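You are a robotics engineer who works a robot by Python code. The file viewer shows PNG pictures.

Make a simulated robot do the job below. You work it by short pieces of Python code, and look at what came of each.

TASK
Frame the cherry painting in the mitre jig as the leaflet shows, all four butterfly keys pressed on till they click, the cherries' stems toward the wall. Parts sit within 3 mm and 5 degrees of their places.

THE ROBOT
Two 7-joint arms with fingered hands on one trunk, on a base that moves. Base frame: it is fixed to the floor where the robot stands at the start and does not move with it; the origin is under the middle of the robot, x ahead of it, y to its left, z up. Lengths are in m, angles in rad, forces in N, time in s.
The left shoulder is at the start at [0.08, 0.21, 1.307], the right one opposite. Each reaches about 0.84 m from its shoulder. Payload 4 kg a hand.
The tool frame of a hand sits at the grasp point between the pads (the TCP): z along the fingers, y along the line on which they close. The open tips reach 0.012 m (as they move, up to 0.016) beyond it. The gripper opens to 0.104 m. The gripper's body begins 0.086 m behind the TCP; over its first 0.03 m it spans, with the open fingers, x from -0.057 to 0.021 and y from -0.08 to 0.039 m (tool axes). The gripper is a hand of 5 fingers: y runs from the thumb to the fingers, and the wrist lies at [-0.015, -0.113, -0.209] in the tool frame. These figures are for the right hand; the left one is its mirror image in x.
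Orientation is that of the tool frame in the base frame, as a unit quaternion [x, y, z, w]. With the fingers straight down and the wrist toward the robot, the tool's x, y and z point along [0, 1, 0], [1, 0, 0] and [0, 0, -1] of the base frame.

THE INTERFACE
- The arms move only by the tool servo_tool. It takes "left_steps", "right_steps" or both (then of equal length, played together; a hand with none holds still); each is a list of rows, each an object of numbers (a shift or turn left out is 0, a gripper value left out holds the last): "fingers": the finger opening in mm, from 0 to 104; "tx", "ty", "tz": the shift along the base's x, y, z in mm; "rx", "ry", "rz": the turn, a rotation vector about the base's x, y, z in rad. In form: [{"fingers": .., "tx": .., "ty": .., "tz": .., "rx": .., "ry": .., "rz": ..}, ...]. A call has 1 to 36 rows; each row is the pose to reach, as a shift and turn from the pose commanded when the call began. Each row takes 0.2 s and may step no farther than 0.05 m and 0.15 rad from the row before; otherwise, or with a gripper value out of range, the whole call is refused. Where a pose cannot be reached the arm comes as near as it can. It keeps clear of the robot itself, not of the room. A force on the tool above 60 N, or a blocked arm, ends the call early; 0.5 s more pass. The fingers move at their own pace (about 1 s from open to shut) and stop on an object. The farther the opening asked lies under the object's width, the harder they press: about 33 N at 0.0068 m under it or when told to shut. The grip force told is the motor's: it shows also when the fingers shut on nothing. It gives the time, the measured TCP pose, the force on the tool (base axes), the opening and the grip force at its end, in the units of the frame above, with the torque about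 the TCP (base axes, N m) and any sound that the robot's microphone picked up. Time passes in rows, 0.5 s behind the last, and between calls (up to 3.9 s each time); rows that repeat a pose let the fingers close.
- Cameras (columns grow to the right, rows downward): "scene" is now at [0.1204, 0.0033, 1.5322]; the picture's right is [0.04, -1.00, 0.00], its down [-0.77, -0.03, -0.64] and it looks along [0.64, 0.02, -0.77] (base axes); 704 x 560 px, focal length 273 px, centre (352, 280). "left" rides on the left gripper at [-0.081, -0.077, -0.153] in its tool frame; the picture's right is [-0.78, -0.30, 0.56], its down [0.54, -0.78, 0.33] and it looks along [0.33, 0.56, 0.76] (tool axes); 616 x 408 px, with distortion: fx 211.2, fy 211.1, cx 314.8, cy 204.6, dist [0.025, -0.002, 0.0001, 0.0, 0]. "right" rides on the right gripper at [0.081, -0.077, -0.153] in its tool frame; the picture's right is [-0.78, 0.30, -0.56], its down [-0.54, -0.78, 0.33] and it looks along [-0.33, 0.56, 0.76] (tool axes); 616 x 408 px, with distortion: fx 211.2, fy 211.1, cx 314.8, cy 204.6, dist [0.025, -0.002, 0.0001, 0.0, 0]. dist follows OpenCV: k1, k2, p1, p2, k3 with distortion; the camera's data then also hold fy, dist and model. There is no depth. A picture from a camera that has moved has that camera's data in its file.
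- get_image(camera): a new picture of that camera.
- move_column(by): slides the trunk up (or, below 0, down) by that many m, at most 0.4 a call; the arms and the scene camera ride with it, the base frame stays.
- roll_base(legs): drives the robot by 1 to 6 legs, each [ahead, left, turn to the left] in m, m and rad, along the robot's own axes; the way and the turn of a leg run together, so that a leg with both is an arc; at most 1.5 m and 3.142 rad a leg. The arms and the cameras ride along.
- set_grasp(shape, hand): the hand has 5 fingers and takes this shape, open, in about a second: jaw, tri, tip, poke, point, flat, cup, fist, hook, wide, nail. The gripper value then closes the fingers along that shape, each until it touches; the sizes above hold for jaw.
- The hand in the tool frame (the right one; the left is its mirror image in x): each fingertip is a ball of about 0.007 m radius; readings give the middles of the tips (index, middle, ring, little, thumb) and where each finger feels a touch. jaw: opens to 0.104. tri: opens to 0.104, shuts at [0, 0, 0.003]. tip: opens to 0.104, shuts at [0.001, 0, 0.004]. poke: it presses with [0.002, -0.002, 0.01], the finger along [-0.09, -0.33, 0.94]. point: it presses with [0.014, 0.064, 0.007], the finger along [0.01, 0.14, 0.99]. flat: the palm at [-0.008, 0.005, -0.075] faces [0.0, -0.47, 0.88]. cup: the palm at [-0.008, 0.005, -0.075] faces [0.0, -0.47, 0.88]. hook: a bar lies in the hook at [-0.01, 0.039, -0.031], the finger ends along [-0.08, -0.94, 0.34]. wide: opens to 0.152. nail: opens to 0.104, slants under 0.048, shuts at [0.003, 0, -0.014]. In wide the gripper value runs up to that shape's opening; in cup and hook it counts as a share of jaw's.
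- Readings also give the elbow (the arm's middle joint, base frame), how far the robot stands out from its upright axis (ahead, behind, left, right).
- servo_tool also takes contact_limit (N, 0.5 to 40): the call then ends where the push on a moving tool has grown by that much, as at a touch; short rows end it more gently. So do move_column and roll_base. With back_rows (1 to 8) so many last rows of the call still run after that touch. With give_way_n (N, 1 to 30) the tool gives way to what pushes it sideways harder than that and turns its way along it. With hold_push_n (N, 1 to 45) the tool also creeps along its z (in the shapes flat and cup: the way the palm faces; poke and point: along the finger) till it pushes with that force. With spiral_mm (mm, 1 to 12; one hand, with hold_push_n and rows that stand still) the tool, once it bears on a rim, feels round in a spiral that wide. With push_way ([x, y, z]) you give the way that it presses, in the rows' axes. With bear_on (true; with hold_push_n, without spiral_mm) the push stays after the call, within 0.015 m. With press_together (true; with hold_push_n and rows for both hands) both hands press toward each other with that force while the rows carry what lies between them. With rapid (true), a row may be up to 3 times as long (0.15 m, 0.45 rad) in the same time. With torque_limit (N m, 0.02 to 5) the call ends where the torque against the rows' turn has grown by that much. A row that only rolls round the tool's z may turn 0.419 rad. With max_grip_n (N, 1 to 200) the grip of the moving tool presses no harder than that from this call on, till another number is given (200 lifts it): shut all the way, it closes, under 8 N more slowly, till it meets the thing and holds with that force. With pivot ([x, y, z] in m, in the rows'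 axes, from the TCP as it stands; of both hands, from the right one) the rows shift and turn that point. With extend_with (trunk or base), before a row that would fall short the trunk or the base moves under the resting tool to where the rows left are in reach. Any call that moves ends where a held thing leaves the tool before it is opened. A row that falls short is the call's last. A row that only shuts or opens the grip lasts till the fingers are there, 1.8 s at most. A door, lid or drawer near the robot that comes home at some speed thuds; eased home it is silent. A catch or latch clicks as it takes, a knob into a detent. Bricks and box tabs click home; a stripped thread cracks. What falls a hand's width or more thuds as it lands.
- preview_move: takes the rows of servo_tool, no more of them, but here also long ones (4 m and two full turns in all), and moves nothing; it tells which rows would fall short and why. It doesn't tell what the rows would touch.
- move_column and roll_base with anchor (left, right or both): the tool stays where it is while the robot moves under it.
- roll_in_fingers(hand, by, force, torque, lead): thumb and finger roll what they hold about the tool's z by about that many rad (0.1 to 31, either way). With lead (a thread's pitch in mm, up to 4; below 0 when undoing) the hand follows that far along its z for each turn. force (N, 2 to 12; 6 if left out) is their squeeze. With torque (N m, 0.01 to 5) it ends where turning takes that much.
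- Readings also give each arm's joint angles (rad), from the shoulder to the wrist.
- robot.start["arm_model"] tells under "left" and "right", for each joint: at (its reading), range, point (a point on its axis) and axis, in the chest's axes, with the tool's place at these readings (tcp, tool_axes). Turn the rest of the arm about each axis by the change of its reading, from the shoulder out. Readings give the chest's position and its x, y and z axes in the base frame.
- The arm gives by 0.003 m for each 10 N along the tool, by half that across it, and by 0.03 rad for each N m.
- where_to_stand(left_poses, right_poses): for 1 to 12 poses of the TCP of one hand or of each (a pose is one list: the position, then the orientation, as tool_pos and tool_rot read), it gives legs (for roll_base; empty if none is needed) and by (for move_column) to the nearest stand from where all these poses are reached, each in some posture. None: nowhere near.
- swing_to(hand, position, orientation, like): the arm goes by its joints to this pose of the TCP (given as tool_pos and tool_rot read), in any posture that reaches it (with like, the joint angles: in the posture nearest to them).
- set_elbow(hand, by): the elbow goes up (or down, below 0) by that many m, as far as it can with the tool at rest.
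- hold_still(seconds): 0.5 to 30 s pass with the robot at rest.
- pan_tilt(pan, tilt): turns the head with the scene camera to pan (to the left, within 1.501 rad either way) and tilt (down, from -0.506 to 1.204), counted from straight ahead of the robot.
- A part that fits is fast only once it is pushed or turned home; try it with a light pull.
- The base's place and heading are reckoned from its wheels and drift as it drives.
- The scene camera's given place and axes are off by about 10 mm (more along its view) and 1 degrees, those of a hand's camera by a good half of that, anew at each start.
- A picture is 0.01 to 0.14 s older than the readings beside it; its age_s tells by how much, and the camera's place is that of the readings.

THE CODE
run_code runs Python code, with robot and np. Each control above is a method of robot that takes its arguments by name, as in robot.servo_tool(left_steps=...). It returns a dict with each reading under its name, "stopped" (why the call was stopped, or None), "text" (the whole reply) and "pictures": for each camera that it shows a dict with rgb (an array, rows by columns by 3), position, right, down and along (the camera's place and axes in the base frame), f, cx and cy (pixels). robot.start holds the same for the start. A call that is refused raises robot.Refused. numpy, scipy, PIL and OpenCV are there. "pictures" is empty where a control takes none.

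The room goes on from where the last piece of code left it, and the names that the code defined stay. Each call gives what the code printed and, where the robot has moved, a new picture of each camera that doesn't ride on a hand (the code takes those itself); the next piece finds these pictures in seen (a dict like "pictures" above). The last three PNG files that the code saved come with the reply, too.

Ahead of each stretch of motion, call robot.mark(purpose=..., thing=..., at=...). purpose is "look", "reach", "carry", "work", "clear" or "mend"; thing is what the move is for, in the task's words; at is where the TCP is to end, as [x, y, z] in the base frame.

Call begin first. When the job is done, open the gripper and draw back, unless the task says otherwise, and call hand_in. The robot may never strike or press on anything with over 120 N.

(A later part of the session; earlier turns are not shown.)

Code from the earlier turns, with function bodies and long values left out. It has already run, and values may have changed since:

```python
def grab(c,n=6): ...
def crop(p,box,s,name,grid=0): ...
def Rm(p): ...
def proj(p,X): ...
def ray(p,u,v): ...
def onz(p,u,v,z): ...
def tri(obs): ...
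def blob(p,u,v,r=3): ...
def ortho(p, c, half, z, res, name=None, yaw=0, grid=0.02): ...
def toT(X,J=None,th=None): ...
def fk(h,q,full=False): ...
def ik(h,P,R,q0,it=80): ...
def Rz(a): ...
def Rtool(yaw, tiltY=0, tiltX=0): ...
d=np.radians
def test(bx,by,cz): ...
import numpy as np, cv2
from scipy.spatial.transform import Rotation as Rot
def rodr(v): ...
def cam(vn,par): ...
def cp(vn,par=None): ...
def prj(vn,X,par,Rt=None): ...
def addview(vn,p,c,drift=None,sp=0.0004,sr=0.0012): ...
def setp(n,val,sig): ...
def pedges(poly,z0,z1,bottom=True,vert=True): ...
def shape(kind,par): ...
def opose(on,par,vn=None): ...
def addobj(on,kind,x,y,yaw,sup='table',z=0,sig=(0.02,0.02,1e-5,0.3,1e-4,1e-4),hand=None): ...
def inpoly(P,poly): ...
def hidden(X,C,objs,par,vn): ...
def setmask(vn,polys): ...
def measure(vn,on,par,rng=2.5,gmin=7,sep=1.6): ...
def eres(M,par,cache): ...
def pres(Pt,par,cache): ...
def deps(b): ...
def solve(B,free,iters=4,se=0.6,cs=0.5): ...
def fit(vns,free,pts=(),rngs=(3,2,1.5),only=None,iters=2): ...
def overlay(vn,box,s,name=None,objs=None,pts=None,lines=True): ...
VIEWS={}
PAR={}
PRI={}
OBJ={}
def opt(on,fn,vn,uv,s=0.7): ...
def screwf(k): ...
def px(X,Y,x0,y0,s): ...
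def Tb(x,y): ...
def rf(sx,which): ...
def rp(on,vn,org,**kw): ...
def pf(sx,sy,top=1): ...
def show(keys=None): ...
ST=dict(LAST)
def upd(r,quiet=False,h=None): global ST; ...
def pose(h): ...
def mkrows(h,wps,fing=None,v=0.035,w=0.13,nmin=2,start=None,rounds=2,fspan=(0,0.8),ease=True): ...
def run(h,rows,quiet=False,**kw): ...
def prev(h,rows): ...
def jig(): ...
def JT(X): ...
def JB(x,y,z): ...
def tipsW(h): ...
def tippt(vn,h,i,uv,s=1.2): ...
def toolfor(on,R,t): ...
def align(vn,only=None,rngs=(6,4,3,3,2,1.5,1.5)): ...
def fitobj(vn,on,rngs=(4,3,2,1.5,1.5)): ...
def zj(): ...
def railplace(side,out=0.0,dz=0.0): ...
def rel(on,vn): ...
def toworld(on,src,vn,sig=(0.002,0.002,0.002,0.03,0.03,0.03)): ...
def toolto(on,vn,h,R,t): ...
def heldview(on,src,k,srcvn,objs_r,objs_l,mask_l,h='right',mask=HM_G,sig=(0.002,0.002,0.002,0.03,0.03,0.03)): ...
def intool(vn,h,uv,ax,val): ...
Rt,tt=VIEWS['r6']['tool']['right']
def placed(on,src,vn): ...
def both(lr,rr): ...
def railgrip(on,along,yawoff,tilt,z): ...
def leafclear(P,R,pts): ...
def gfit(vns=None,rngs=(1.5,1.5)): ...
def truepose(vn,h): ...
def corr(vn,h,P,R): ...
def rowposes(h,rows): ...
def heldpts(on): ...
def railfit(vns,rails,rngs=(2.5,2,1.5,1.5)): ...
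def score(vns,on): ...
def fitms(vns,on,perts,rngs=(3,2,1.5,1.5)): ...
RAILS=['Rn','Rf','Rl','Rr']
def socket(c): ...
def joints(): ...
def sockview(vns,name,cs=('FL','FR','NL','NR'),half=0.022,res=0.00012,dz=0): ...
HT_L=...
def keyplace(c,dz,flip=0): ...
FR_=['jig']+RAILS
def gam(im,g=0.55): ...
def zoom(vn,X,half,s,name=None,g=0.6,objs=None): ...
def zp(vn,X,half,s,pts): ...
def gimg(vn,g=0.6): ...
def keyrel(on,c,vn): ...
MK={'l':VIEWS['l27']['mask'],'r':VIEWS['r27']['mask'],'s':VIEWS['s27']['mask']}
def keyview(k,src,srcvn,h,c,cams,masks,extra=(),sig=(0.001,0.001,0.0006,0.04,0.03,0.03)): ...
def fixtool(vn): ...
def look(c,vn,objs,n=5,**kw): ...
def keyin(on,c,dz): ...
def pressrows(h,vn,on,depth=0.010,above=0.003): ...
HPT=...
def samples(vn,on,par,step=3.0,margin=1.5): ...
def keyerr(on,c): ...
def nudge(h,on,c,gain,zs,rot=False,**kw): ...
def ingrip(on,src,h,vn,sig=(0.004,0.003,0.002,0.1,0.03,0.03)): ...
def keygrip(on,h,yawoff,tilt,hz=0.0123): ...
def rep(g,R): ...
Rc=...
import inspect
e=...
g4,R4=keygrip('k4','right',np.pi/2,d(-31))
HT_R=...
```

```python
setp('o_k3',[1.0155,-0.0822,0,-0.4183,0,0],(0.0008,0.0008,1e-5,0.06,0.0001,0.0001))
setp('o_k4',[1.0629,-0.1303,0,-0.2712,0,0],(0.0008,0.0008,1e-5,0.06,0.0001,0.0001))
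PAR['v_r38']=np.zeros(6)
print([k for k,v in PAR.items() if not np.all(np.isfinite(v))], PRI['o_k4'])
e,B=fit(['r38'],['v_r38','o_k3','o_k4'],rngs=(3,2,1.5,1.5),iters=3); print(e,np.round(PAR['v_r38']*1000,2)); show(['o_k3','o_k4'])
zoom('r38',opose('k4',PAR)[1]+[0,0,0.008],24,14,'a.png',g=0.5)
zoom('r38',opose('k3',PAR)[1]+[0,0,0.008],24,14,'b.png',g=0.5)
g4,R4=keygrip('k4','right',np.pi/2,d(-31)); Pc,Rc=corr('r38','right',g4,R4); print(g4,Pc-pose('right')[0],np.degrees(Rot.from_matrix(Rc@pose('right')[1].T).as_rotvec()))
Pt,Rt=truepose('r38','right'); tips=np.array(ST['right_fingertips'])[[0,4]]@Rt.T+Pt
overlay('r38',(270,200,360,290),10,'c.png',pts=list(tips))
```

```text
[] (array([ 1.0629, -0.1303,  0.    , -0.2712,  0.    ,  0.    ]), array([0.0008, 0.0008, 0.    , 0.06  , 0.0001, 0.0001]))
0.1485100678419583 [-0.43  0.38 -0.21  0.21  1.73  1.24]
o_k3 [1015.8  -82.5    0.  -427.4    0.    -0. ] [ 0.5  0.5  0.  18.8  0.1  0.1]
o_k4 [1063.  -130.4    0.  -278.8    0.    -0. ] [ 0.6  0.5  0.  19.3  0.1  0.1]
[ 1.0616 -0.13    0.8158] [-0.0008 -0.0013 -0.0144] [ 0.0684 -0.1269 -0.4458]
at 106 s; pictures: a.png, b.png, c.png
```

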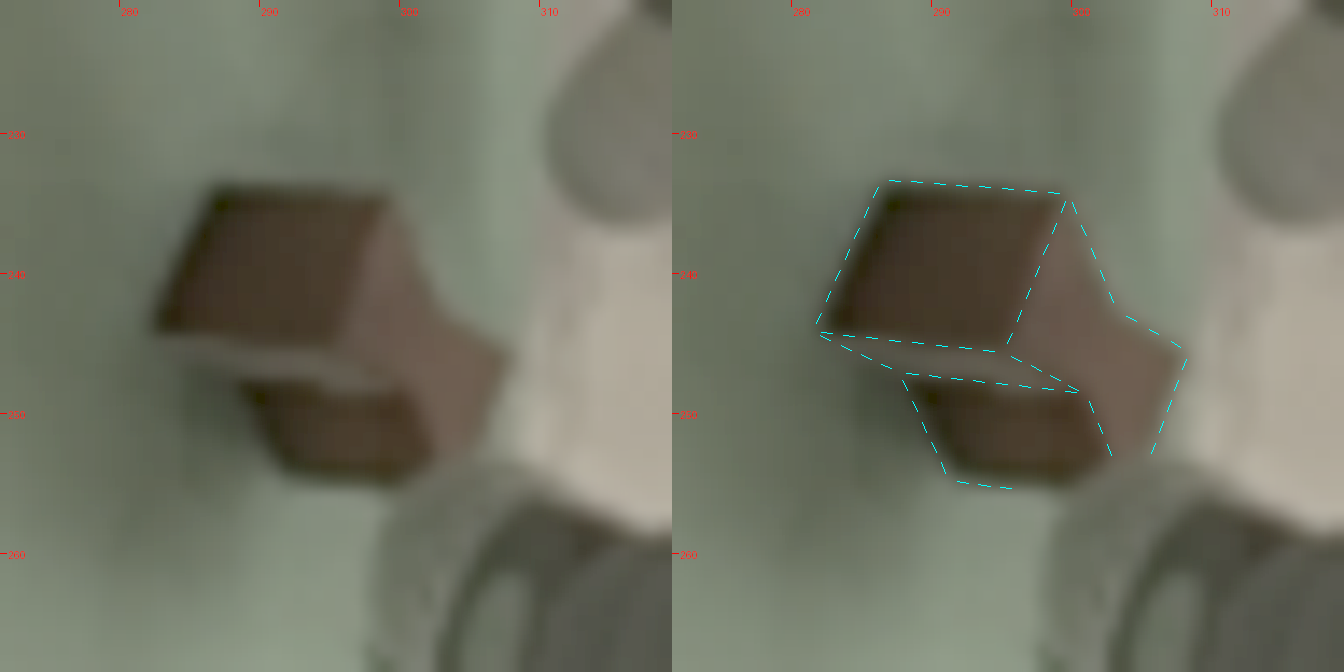

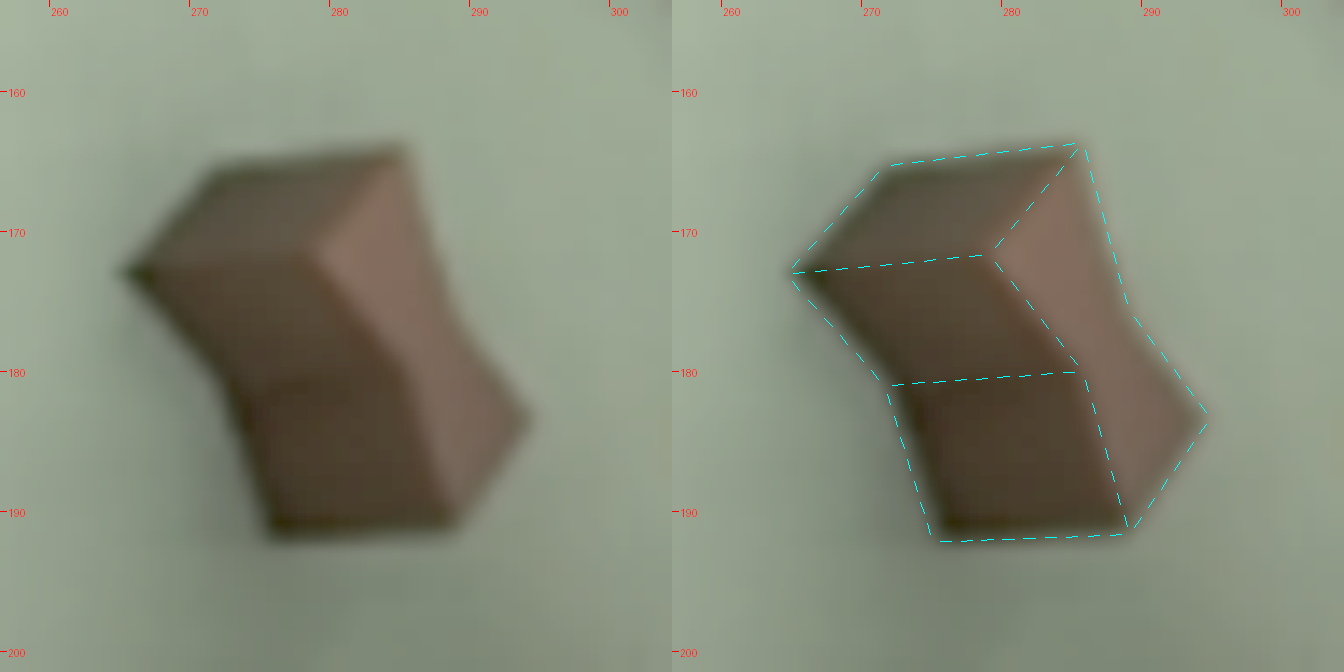

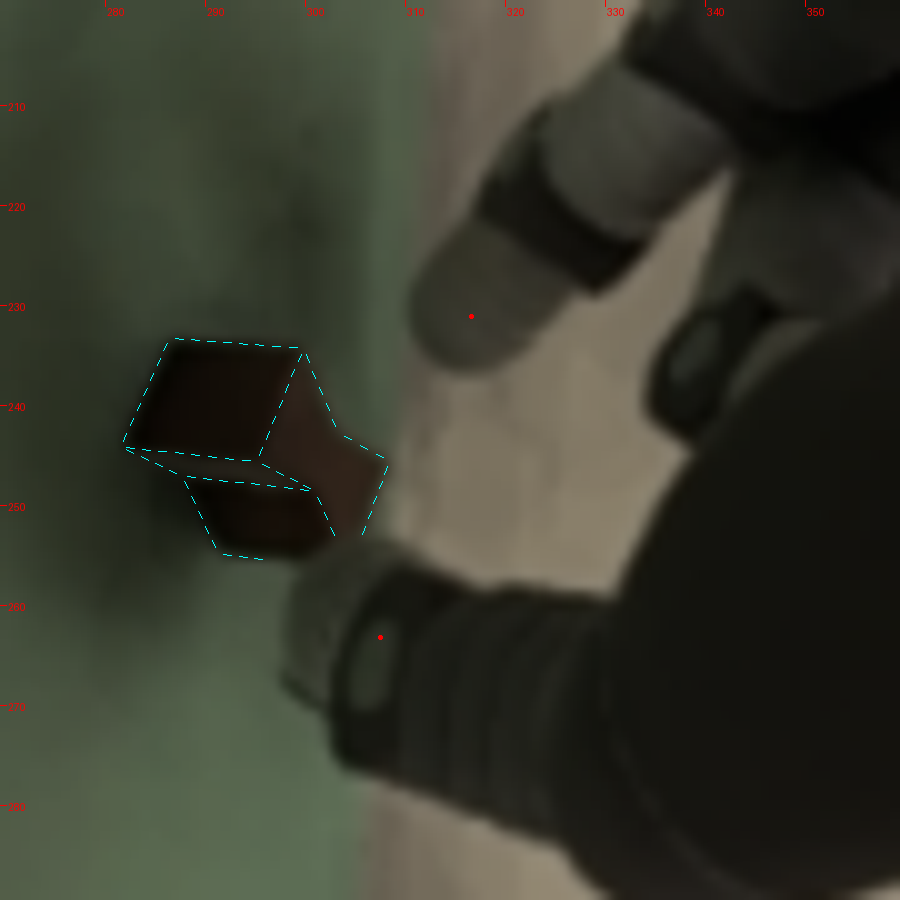

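```python
rows=mkrows('right',[(Pc,Rc)],v=0.008)
r=run('right',rows,quiet=True)
print(r['stopped'],r['right_tool_pos'],Pc,r['right_ft_force'],r.get('right_touch'))
look('right','r39',['k3','k4'],n=8); setmask('r39',[HT_R]); PRI['v_r39']=(np.zeros(6),np.array([0.0008,0.0008,0.0008,0.003,0.003,0.003]))
align('r39',rngs=(3,2,1.5,1.5))
Pt,Rt=truepose('r39','right'); print('err mm',np.round(Rz(PAR['o_k4'][3]).T@(Pt-g4)*1000,2))
ok=np.all(np.abs(Pt-g4)<0.0016)
if ok:
    r=run('right',[dict(fingers=0)],quiet=True,max_grip_n=10)
    print(r['stopped'],r['right_grip_width'],r['right_finger_force'],r['right_ft_force'],r.get('right_touch'),r['right_fingertips'])
    look('right','r40',['k3','k4'],n=10)
    overlay('r40',(270,200,360,290),10,'a.png')
else: overlay('r39',(270,200,360,290),10,'a.png')
```

```text
None [1.0606, -0.1302, 0.8161] [ 1.0617 -0.1284  0.8167] [0.2, 0.4, 0.6] None
r39 res 0.19 [ 0.3  0.3  0.6  0.3 -1.4  0.9] 144
err mm [-0.06 -1.24 -0.33]
None 0.0037 10.2 [-0.2, 0.1, -0.3] [[0.0025, 0.002, 0.0035], None, None, None, [0.0012, -0.0064, 0.0031]] [[0.0026, 0.0053, 0.0042], [-0.0099, -0.0042, -0.0529], [-0.0251, -0.007, -0.0607], [-0.0351, -0.0078, -0.0667], [-0.0007, -0.0109, 0.0027]]
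at 109 s; pictures: scene, a.png
```

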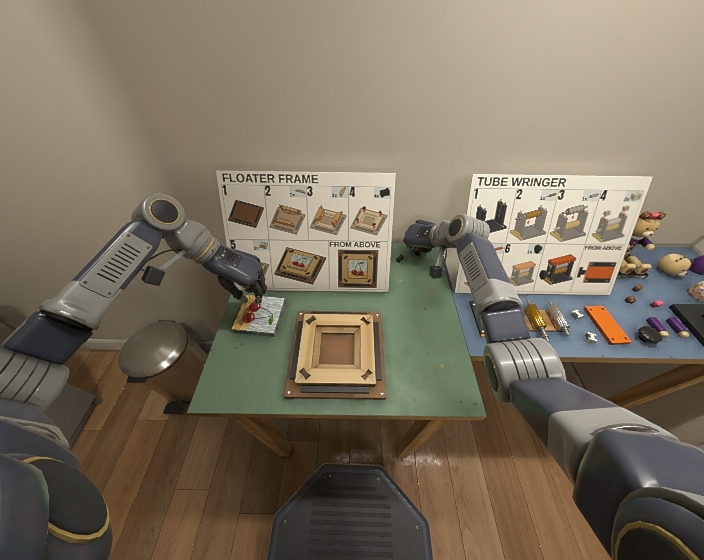

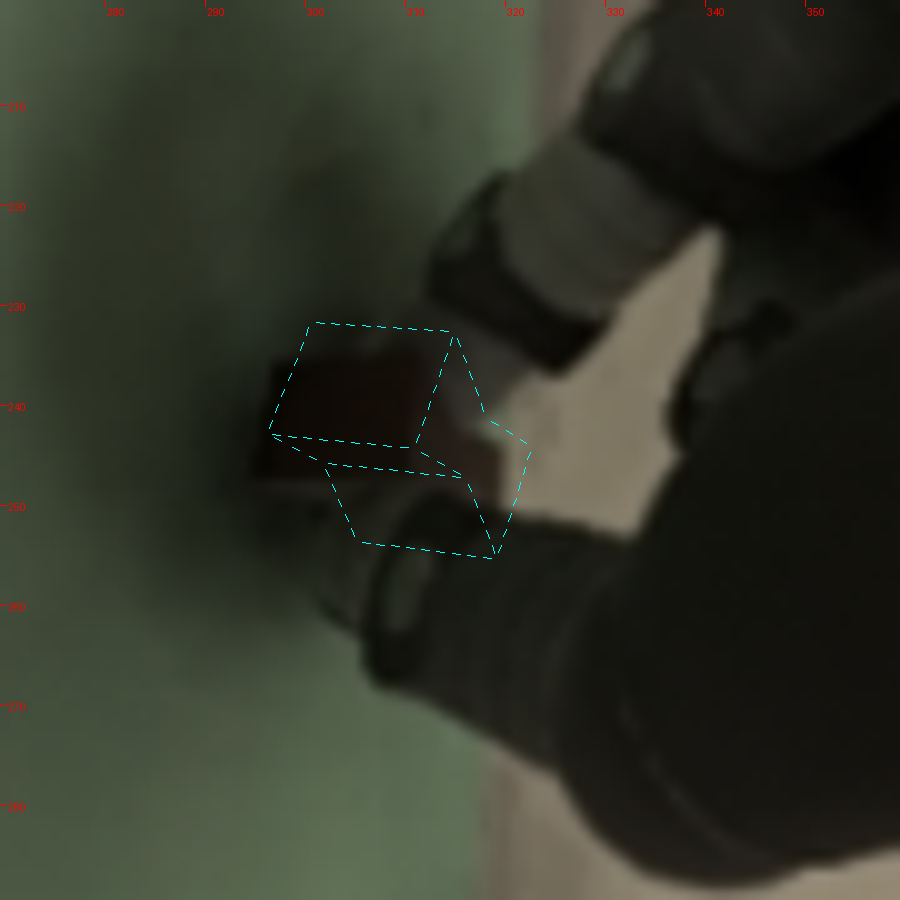

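```python
PAR['v_r40']=PAR['v_r39'].copy(); PRI['v_r40']=(PAR['v_r39'].copy(),np.array([0.0003]*3+[0.001]*3))
HG_R=[(425,170),(390,157),(368,163),(330,203),(311,226),(312,233),(313,236),(316,240),(320,241),(322,248),(313,248),(304,248.5),(300,253),(303,275),(340,293),(390,280),(430,350),(530,408),(616,408),(616,250)]
setmask('r40',[HG_R])
align('r40',only=['k3'],rngs=(2,1.5,1.5))
Pt,Rt=truepose('r40','right'); tips=np.array(ST['right_fingertips'])[[0,4]]@Rt.T+Pt
mid=tips.mean(0); dv=tips[0]-tips[1]; print(mid,np.degrees(np.arctan2(dv[1],dv[0])-np.pi/2),np.degrees(PAR['o_k4'][3]),dv)
OBJ['K40']=dict(kind='key',on=None,hand=None); setp('o_K40',[mid[0],mid[1],0.8,np.arctan2(dv[1],dv[0])-np.pi/2,0,0],(0.001,0.001,0.0005,0.15,0.1,0.1))
VIEWS['r40']['objs']=['k3','K40']
zoom('r40',opose('K40',PAR)[1]+[0,0,0.008],24,14,'a.png',g=0.4)
```

```text
r40 res 0.20 [ 0.3  0.3  0.6  0.3 -1.4  0.9] 80
[ 1.0615 -0.1341  0.8126] -8.958797346461223 -15.972708688355308 [ 0.0025  0.0161 -0.0029]
at 109 s; pictures: a.png
```

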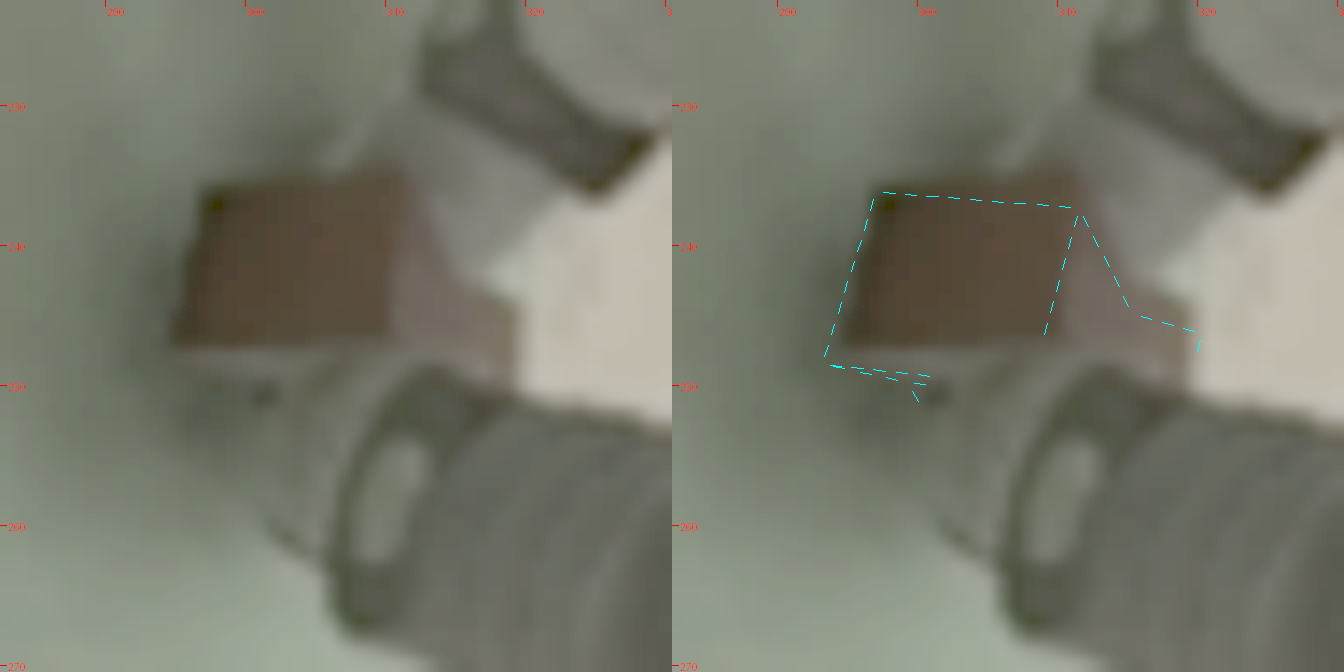

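```python
x0=PAR['o_K40'].copy(); x0[4]=d(-9); x0[1]-=0.001; x0[2]+=0.0006
setp('o_K40',x0,(0.0015,0.0015,0.0007,0.15,0.15,0.06))
gimg('r40')
perts=[[dx,dy,0,dyaw,dt,0] for dx in(0,) for dy in(-0.0007,0,0.0007) for dyaw in(-0.06,0,0.06) for dt in(-0.05,0,0.05)]
fitms('r40','K40',perts,rngs=(2,1.5,1.5))
zoom('r40',opose('K40',PAR)[1]+[0,0,0.008],24,14,'a.png',g=0.4)
ingrip('K4h','K40','right','r40'); print(PAR['o_K4h'],np.degrees(PAR['o_K4h'][3:]))
for fl in(0,1):
    Pn,Rn=toolfor('K4h',*keyplace('NR',0.003,fl)); print(fl,Pn,JT(Pn)); print(np.round(Rz(-jig()[1])@Rn,2))
```

```text
score 24.5 res 0.13 43 o_K40 [1061.1 -134.1  800.5 -198.3 -172.1    3.5] [ 0.9  0.5  0.5 31.9 39.3 22.9]
[ 0.0076  0.003  -0.0135 -3.0448 -0.1241  0.5495] [-174.4519   -7.1103   31.4832]
0 [ 0.6385 -0.0607  0.8493] [-0.0643 -0.064   0.8493]
[[-0.51  0.73  0.45]
 [ 0.69  0.66 -0.29]
 [-0.51  0.17 -0.85]]
1 [ 0.6388 -0.0617  0.8493] [-0.0642 -0.0651  0.8493]
[[ 0.51 -0.73 -0.45]
 [-0.69 -0.66  0.29]
 [-0.51  0.17 -0.85]]
at 109 s; pictures: a.png
```

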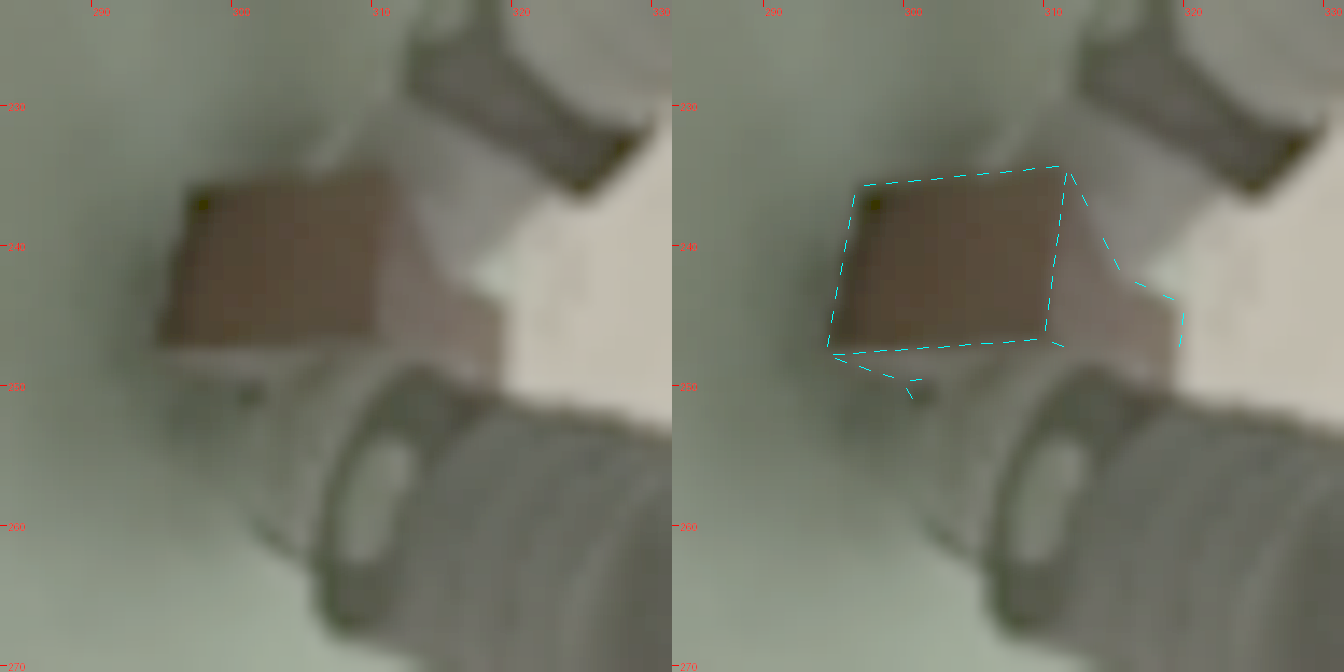

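```python
Pn,Rn=toolfor('K4h',*keyplace('NR',0.004,0))
print('hand pts above rail top',np.round([(Pn+Rn@np.array(q))[2]-r_-0.8304 for q,r_ in HPT],3))
P0,R0=pose('right')
wps=[(P0+[-0.006,-0.001,0.03],R0),(JB(0.13,-0.19,0.875),R0),(Pn+[0,0,0.018],Rn),(Pn,Rn)]
rr=mkrows('right',wps,v=0.04,w=0.1)
for P,R in rowposes('right',rr): print(np.round(JT(P),3),leafclear(P,R,HPT).min(),np.round(min((P+R@q)[2] for q,_ in heldpts('K4h')),4))
print(robot.preview_move(right_steps=rr)['text'][:200])
```

```text
hand pts above rail top [0.013 0.022 0.041 0.073 0.044 0.056 0.072 0.102 0.006 0.021 0.051 0.082 0.111 0.133 0.067]
[ 0.324 -0.23   0.837] 29.0 0.8206
[ 0.288 -0.223  0.852] 28.0 0.8352
[ 0.25  -0.215  0.857] 21.0 0.8408
[ 0.211 -0.207  0.863] 21.0 0.8465
[ 0.173 -0.199  0.869] 37.0 0.8521
[ 0.135 -0.188  0.873] 59.0 0.8565
[ 0.1   -0.17   0.874] 84.0 0.8575
[ 0.066 -0.149  0.873] 108.0 0.8564
[ 0.033 -0.127  0.872] 135.0 0.8554
[-0.001 -0.105  0.87 ] 163.0 0.8544
[-0.034 -0.084  0.869] 191.0 0.8534
[-0.063 -0.065  0.862] 212.0 0.8458
[-0.064 -0.064  0.85 ] 208.0 0.8345
every row is in reach
right fingertips at the last pose, as now bent (base frame): [[0.642, -0.056, 0.846], [0.616, -0.061, 0.899], [0.621, -0.071, 0.913], [0.624, -0.076, 0.923], [0.634, -0.071, 0.84
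at 109 s; pictures: scene
```

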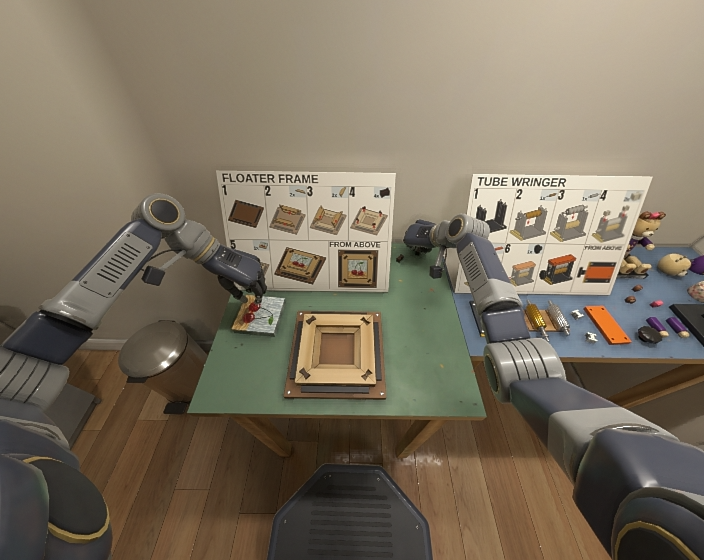

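```python
robot.mark(purpose='carry',thing='third butterfly key',at=[float(x) for x in Pn-[0,0,0.007]])
r=run('right',rr,quiet=True); print(r['stopped'],r['right_tool_pos'],Pn,r['right_grip_width'],r.get('right_touch'),r['right_elbow'])
MK['r']=VIEWS['r40']['mask']
setmask('l38',[HT_L]); MK['lo']=VIEWS['l38']['mask']
look('right','r41',FR_+['K4h'],n=10); look('left','l41',FR_+['K4h'],n=10)
overlay('r41',(150,50,460,350),4,'a.png'); overlay('l41',(250,0,450,200),6,'b.png')
```

```text
None [0.639, -0.0624, 0.8509] [ 0.6385 -0.0607  0.8503] 0.0033 [[0.0037, 0.0026, 0.004], None, None, None, [0.0024, -0.0069, 0.0028]] [0.3037, -0.3451, 0.908]
at 112 s; pictures: scene, a.png, b.png
```

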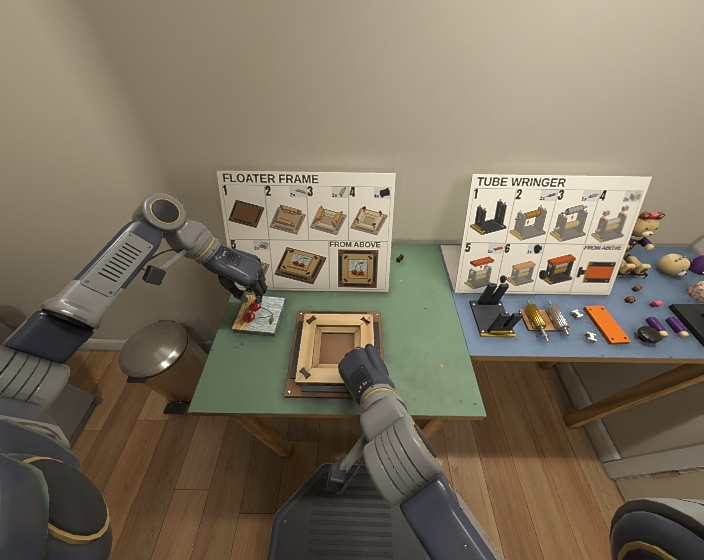

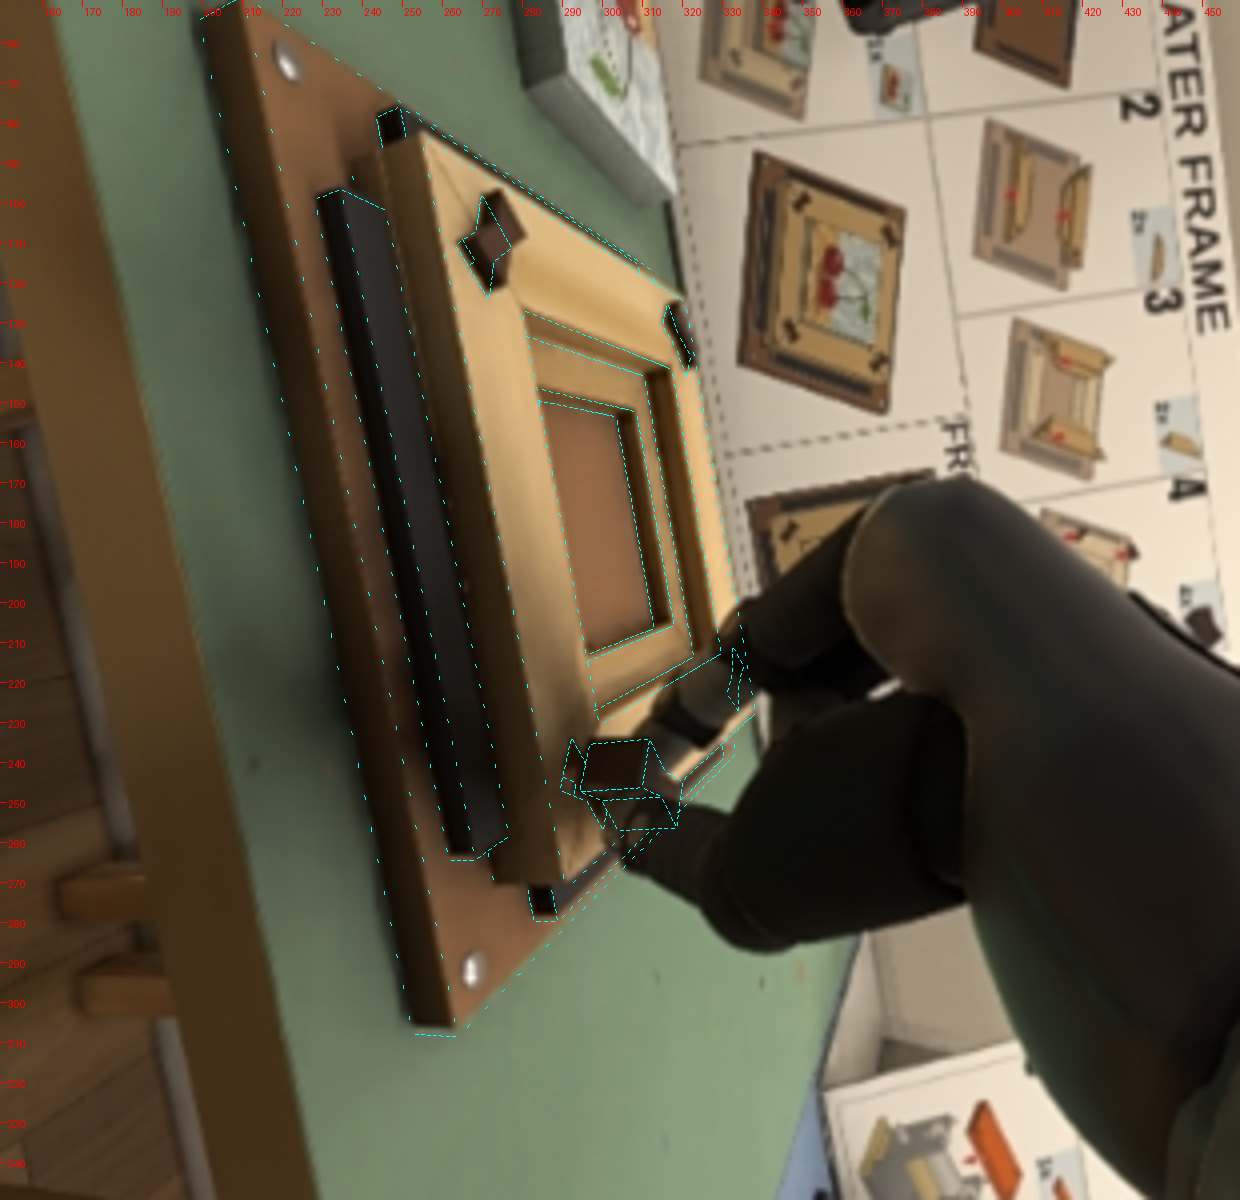

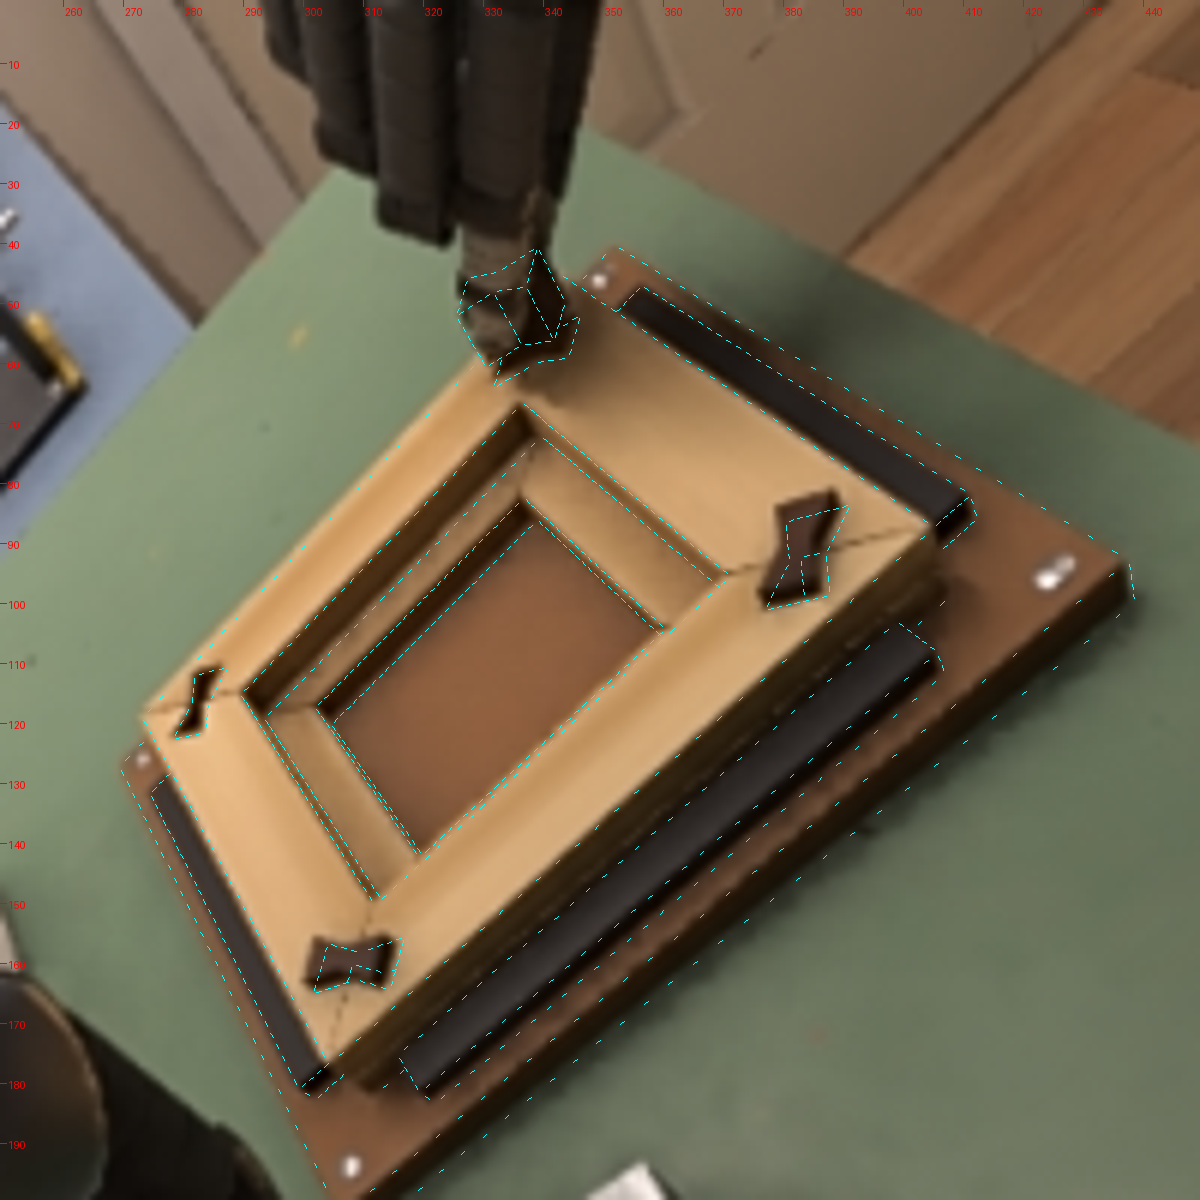

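```python
VIEWS['l38']['objs']=FR_+['kNL','kFL','P']
align('l38',only=FR_,rngs=(4,3,2,1.5,1.5))
def pm(polys):
    setmask('l41',polys); return VIEWS['l41']['mask'].copy()
idx=[(290,0),(352,0),(347,35),(341,42),(336,41),(336,50),(337,56),(334,60),(327,58),(324,50),(322,42),(310,38),(300,25)]
MK['l41']=pm([HT_L,idx]); VIEWS['r41']['mask']=MK['r']
for v in('l41','r41'): VIEWS[v]['objs']=FR_+['kNL','kFL','K4h']
align('l41',only=FR_,rngs=(4,3,2,1.5,1.5)); align('r41',only=FR_,rngs=(4,3,2,1.5,1.5))
joints()
zoom('l38',socket('NR')[0],14,24,'a.png'); zoom('l38',socket('FR')[0],14,24,'b.png')
```

```text
l38 res 0.14 [-0.2 -0.1 -0.4  1.9  0.8  0.2] 701
l41 res 0.15 [-0.2 -0.  -0.4  1.7  1.  -0.1] 695
r41 res 0.17 [-0.1 -0.7  0.  -0.9 -1.  -1.4] 564
NL [-64.8  63.5] offset -0.06 gap -0.22
FL [63.8 63.6] offset 0.43 gap 1.22
FR [ 64.5 -64.7] offset 0.39 gap -0.06
NR [-64.2 -64.6] offset 0.63 gap 0.67
at 112 s; pictures: a.png, b.png
```

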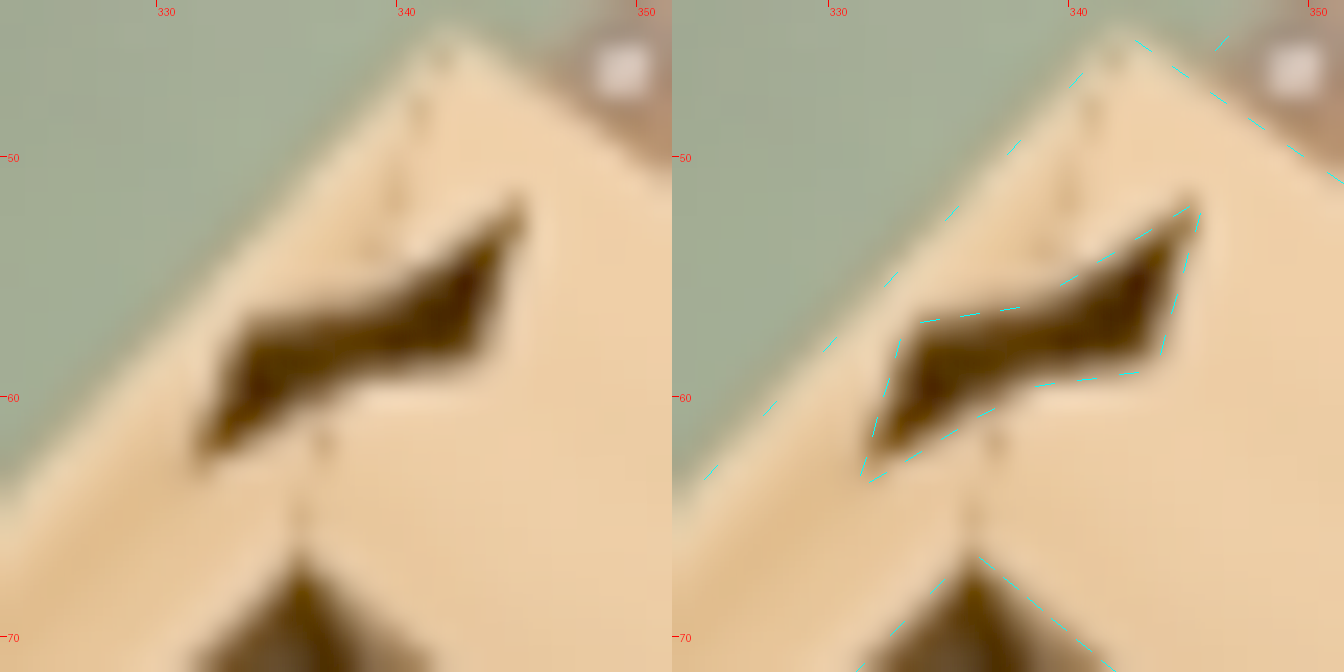

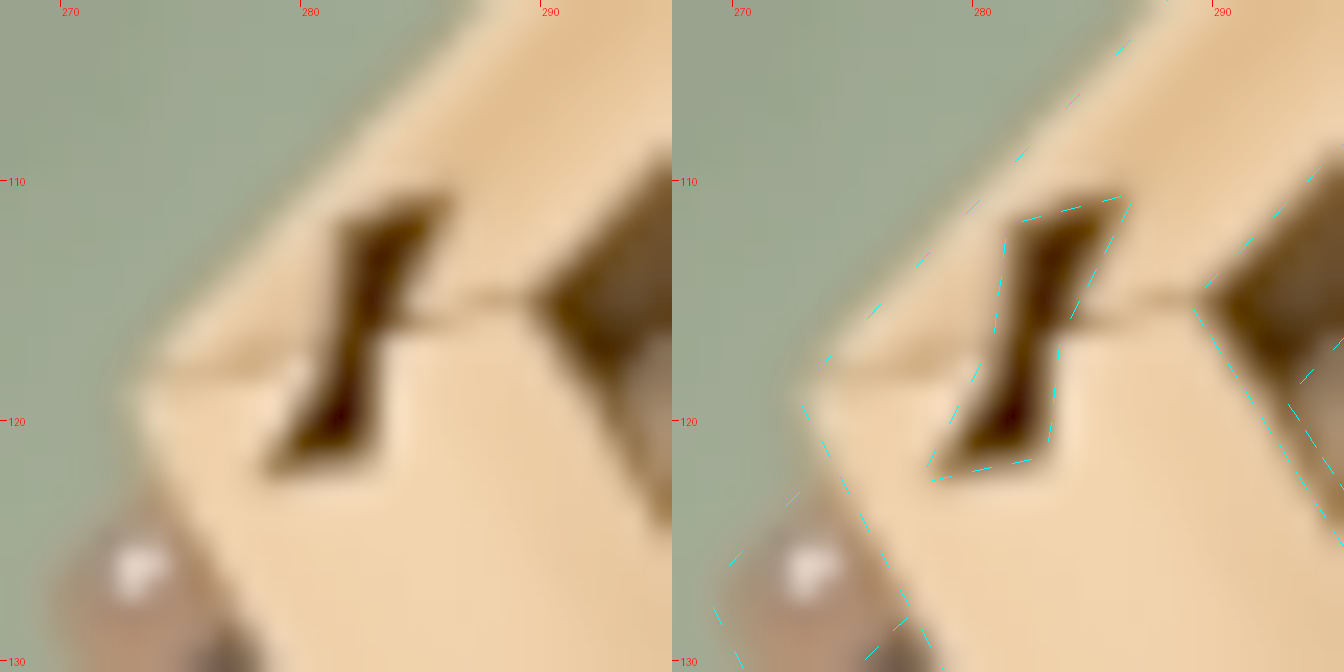

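```python
toworld('K41','K4h','r41',(0.001,0.001,0.0008,0.05,0.05,0.08))
for v in('l41','r41'): VIEWS[v]['objs']=FR_+['kNL','kFL','K41']; gimg(v)
try: railfit(['l38','r41'],RAILS)
except Exception as e: print(e)
joints()
align('l41',only=FR_,rngs=(2,1.5,1.5))
keyrel('K41','NR','r41'); fitobj(['r41','l41'],'K41',rngs=(2,1.5,1.5)); keyrel('K41','NR','r41')
X=socket('NR')[0]+[0,0,0.008]
zoom('r41',X,24,14,'a.png',g=0.45); zoom('l41',X,16,21,'b.png',g=0.5)
```

```text
res 0.17 [array([-0.8,  0.2, -0.2,  1.6,  1. ,  2. ]), array([-0.5, -0.9,  0.3, -0.6, -0.8, -0.9])]
Rn in jig frame mm [-82.8   -0.94   0.  ] yaw 90.09 tilt [0. 0.]
Rf in jig frame mm [82.48 -0.16  0.  ] yaw -89.88 tilt [0. 0.]
Rl in jig frame mm [-0.19 82.    0.  ] yaw 0.22 tilt [0. 0.]
Rr in jig frame mm [  0.3  -82.61   0.  ] yaw -179.85 tilt [0. 0.]
NL [-64.6  63.5] offset 0.08 gap 1.00
FL [64.2 64.1] offset 0.03 gap 0.63
FR [ 64.5 -64.4] offset 0.08 gap 0.42
NR [-64.3 -64.9] offset 0.76 gap 0.56
l41 res 0.22 [-0.3  0.2 -0.4  1.4  1.  -0.1] 694
K41 vs socket NR (long, across, up) mm [ 1.19 -1.32  4.32] yaw 0.0 tilt [-0. -0.]
res 0.17 63 o_K41 [ 638.1  -62.5  834.3 -604.2   32.     9. ] [ 0.4  0.3  0.3 25.8 27.  24.4]
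K41 vs socket NR (long, across, up) mm [-0.01 -1.09  3.82] yaw -3.2 tilt [1.8 0.5]
at 112 s; pictures: a.png, b.png
```

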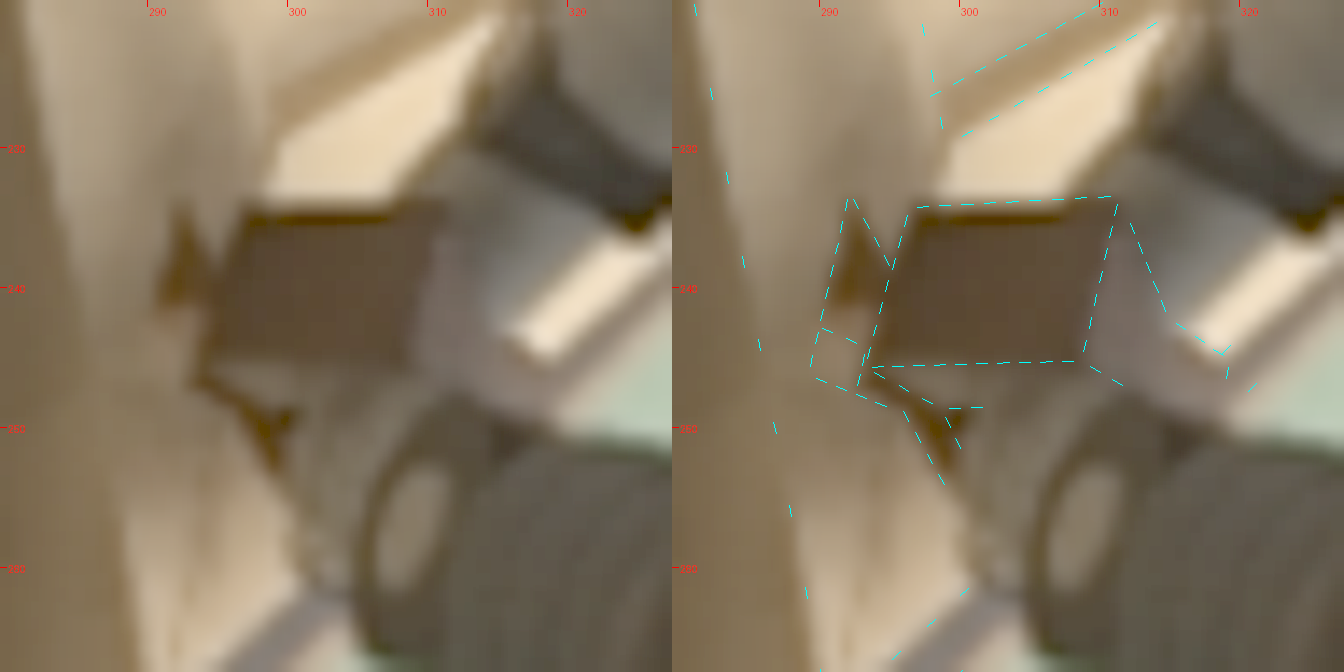

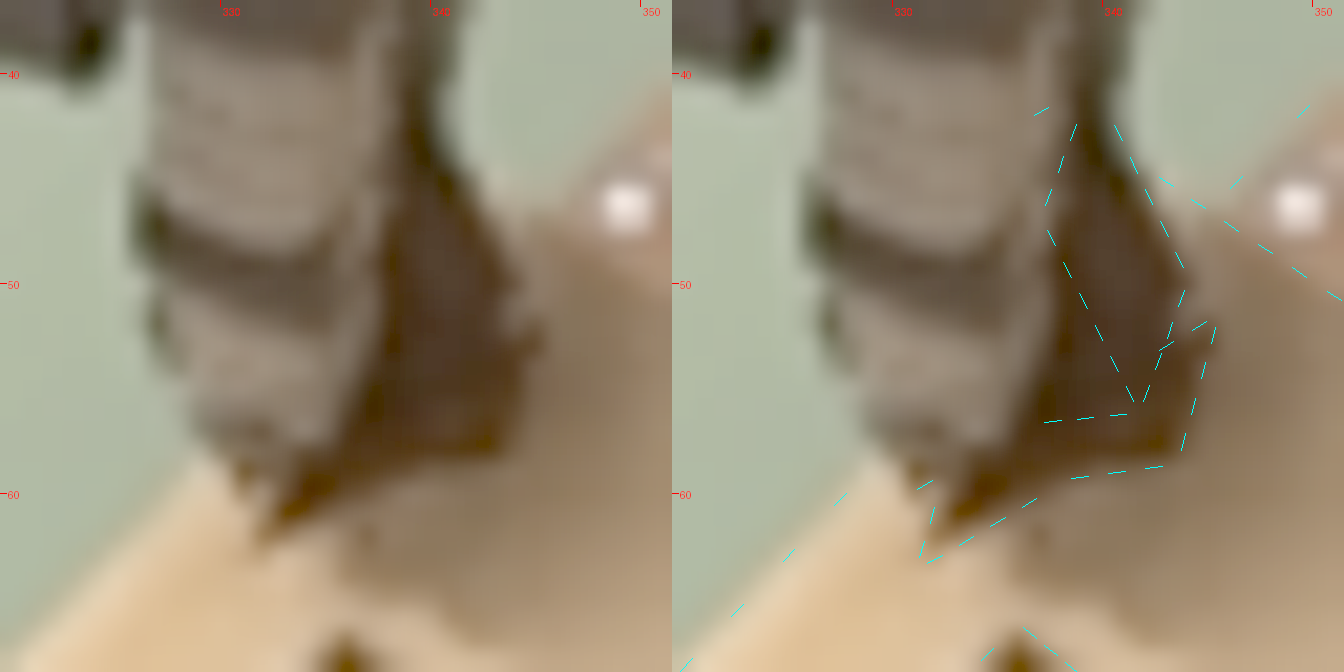

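```python
r=nudge('right','K41','NR',0.75,[1.2],rot=True)
masks={'r':MK['r'],'l':MK['l41']}
keyview(42,'K41','r41','right','NR',['right','left'],masks,extra=['kNL','kFL'],sig=(0.001,0.001,0.0006,0.04,0.04,0.05))
```

```text
{'tx': 0.5756038169929151, 'ty': 1.2755144705772248, 'rx': -0.03179977307021525, 'ry': 0.009888764463238822, 'rz': 0.056005694869785426, 'tz': -2.6219194198177984}
None [0.64, -0.0616, 0.8479] [0.0, 0.1, 0.5] [[0.0034, 0.0017, 0.0051], None, None, None, [0.0024, -0.0057, 0.0023]] []
r42 res 0.18 [-0.1 -0.4 -0.5 -1.2 -0.6  0.1] 546
l42 res 0.14 [-0.3  0.2 -0.4  1.3  1.  -0. ] 690
K42 vs socket NR (long, across, up) mm [-0.14 -0.31  1.71] yaw -2.2 tilt [0.5 0.3]
res 0.19 67 o_K42 [ 638.6  -61.7  832.  -569.3   11.9    3.8] [ 0.4  0.3  0.3 23.  25.9 21.7]
K42 vs socket NR (long, across, up) mm [-0.01 -0.19  1.51] yaw -1.2 tilt [0.7 0.2]
at 112 s; pictures: scene, a.png, b.png
```

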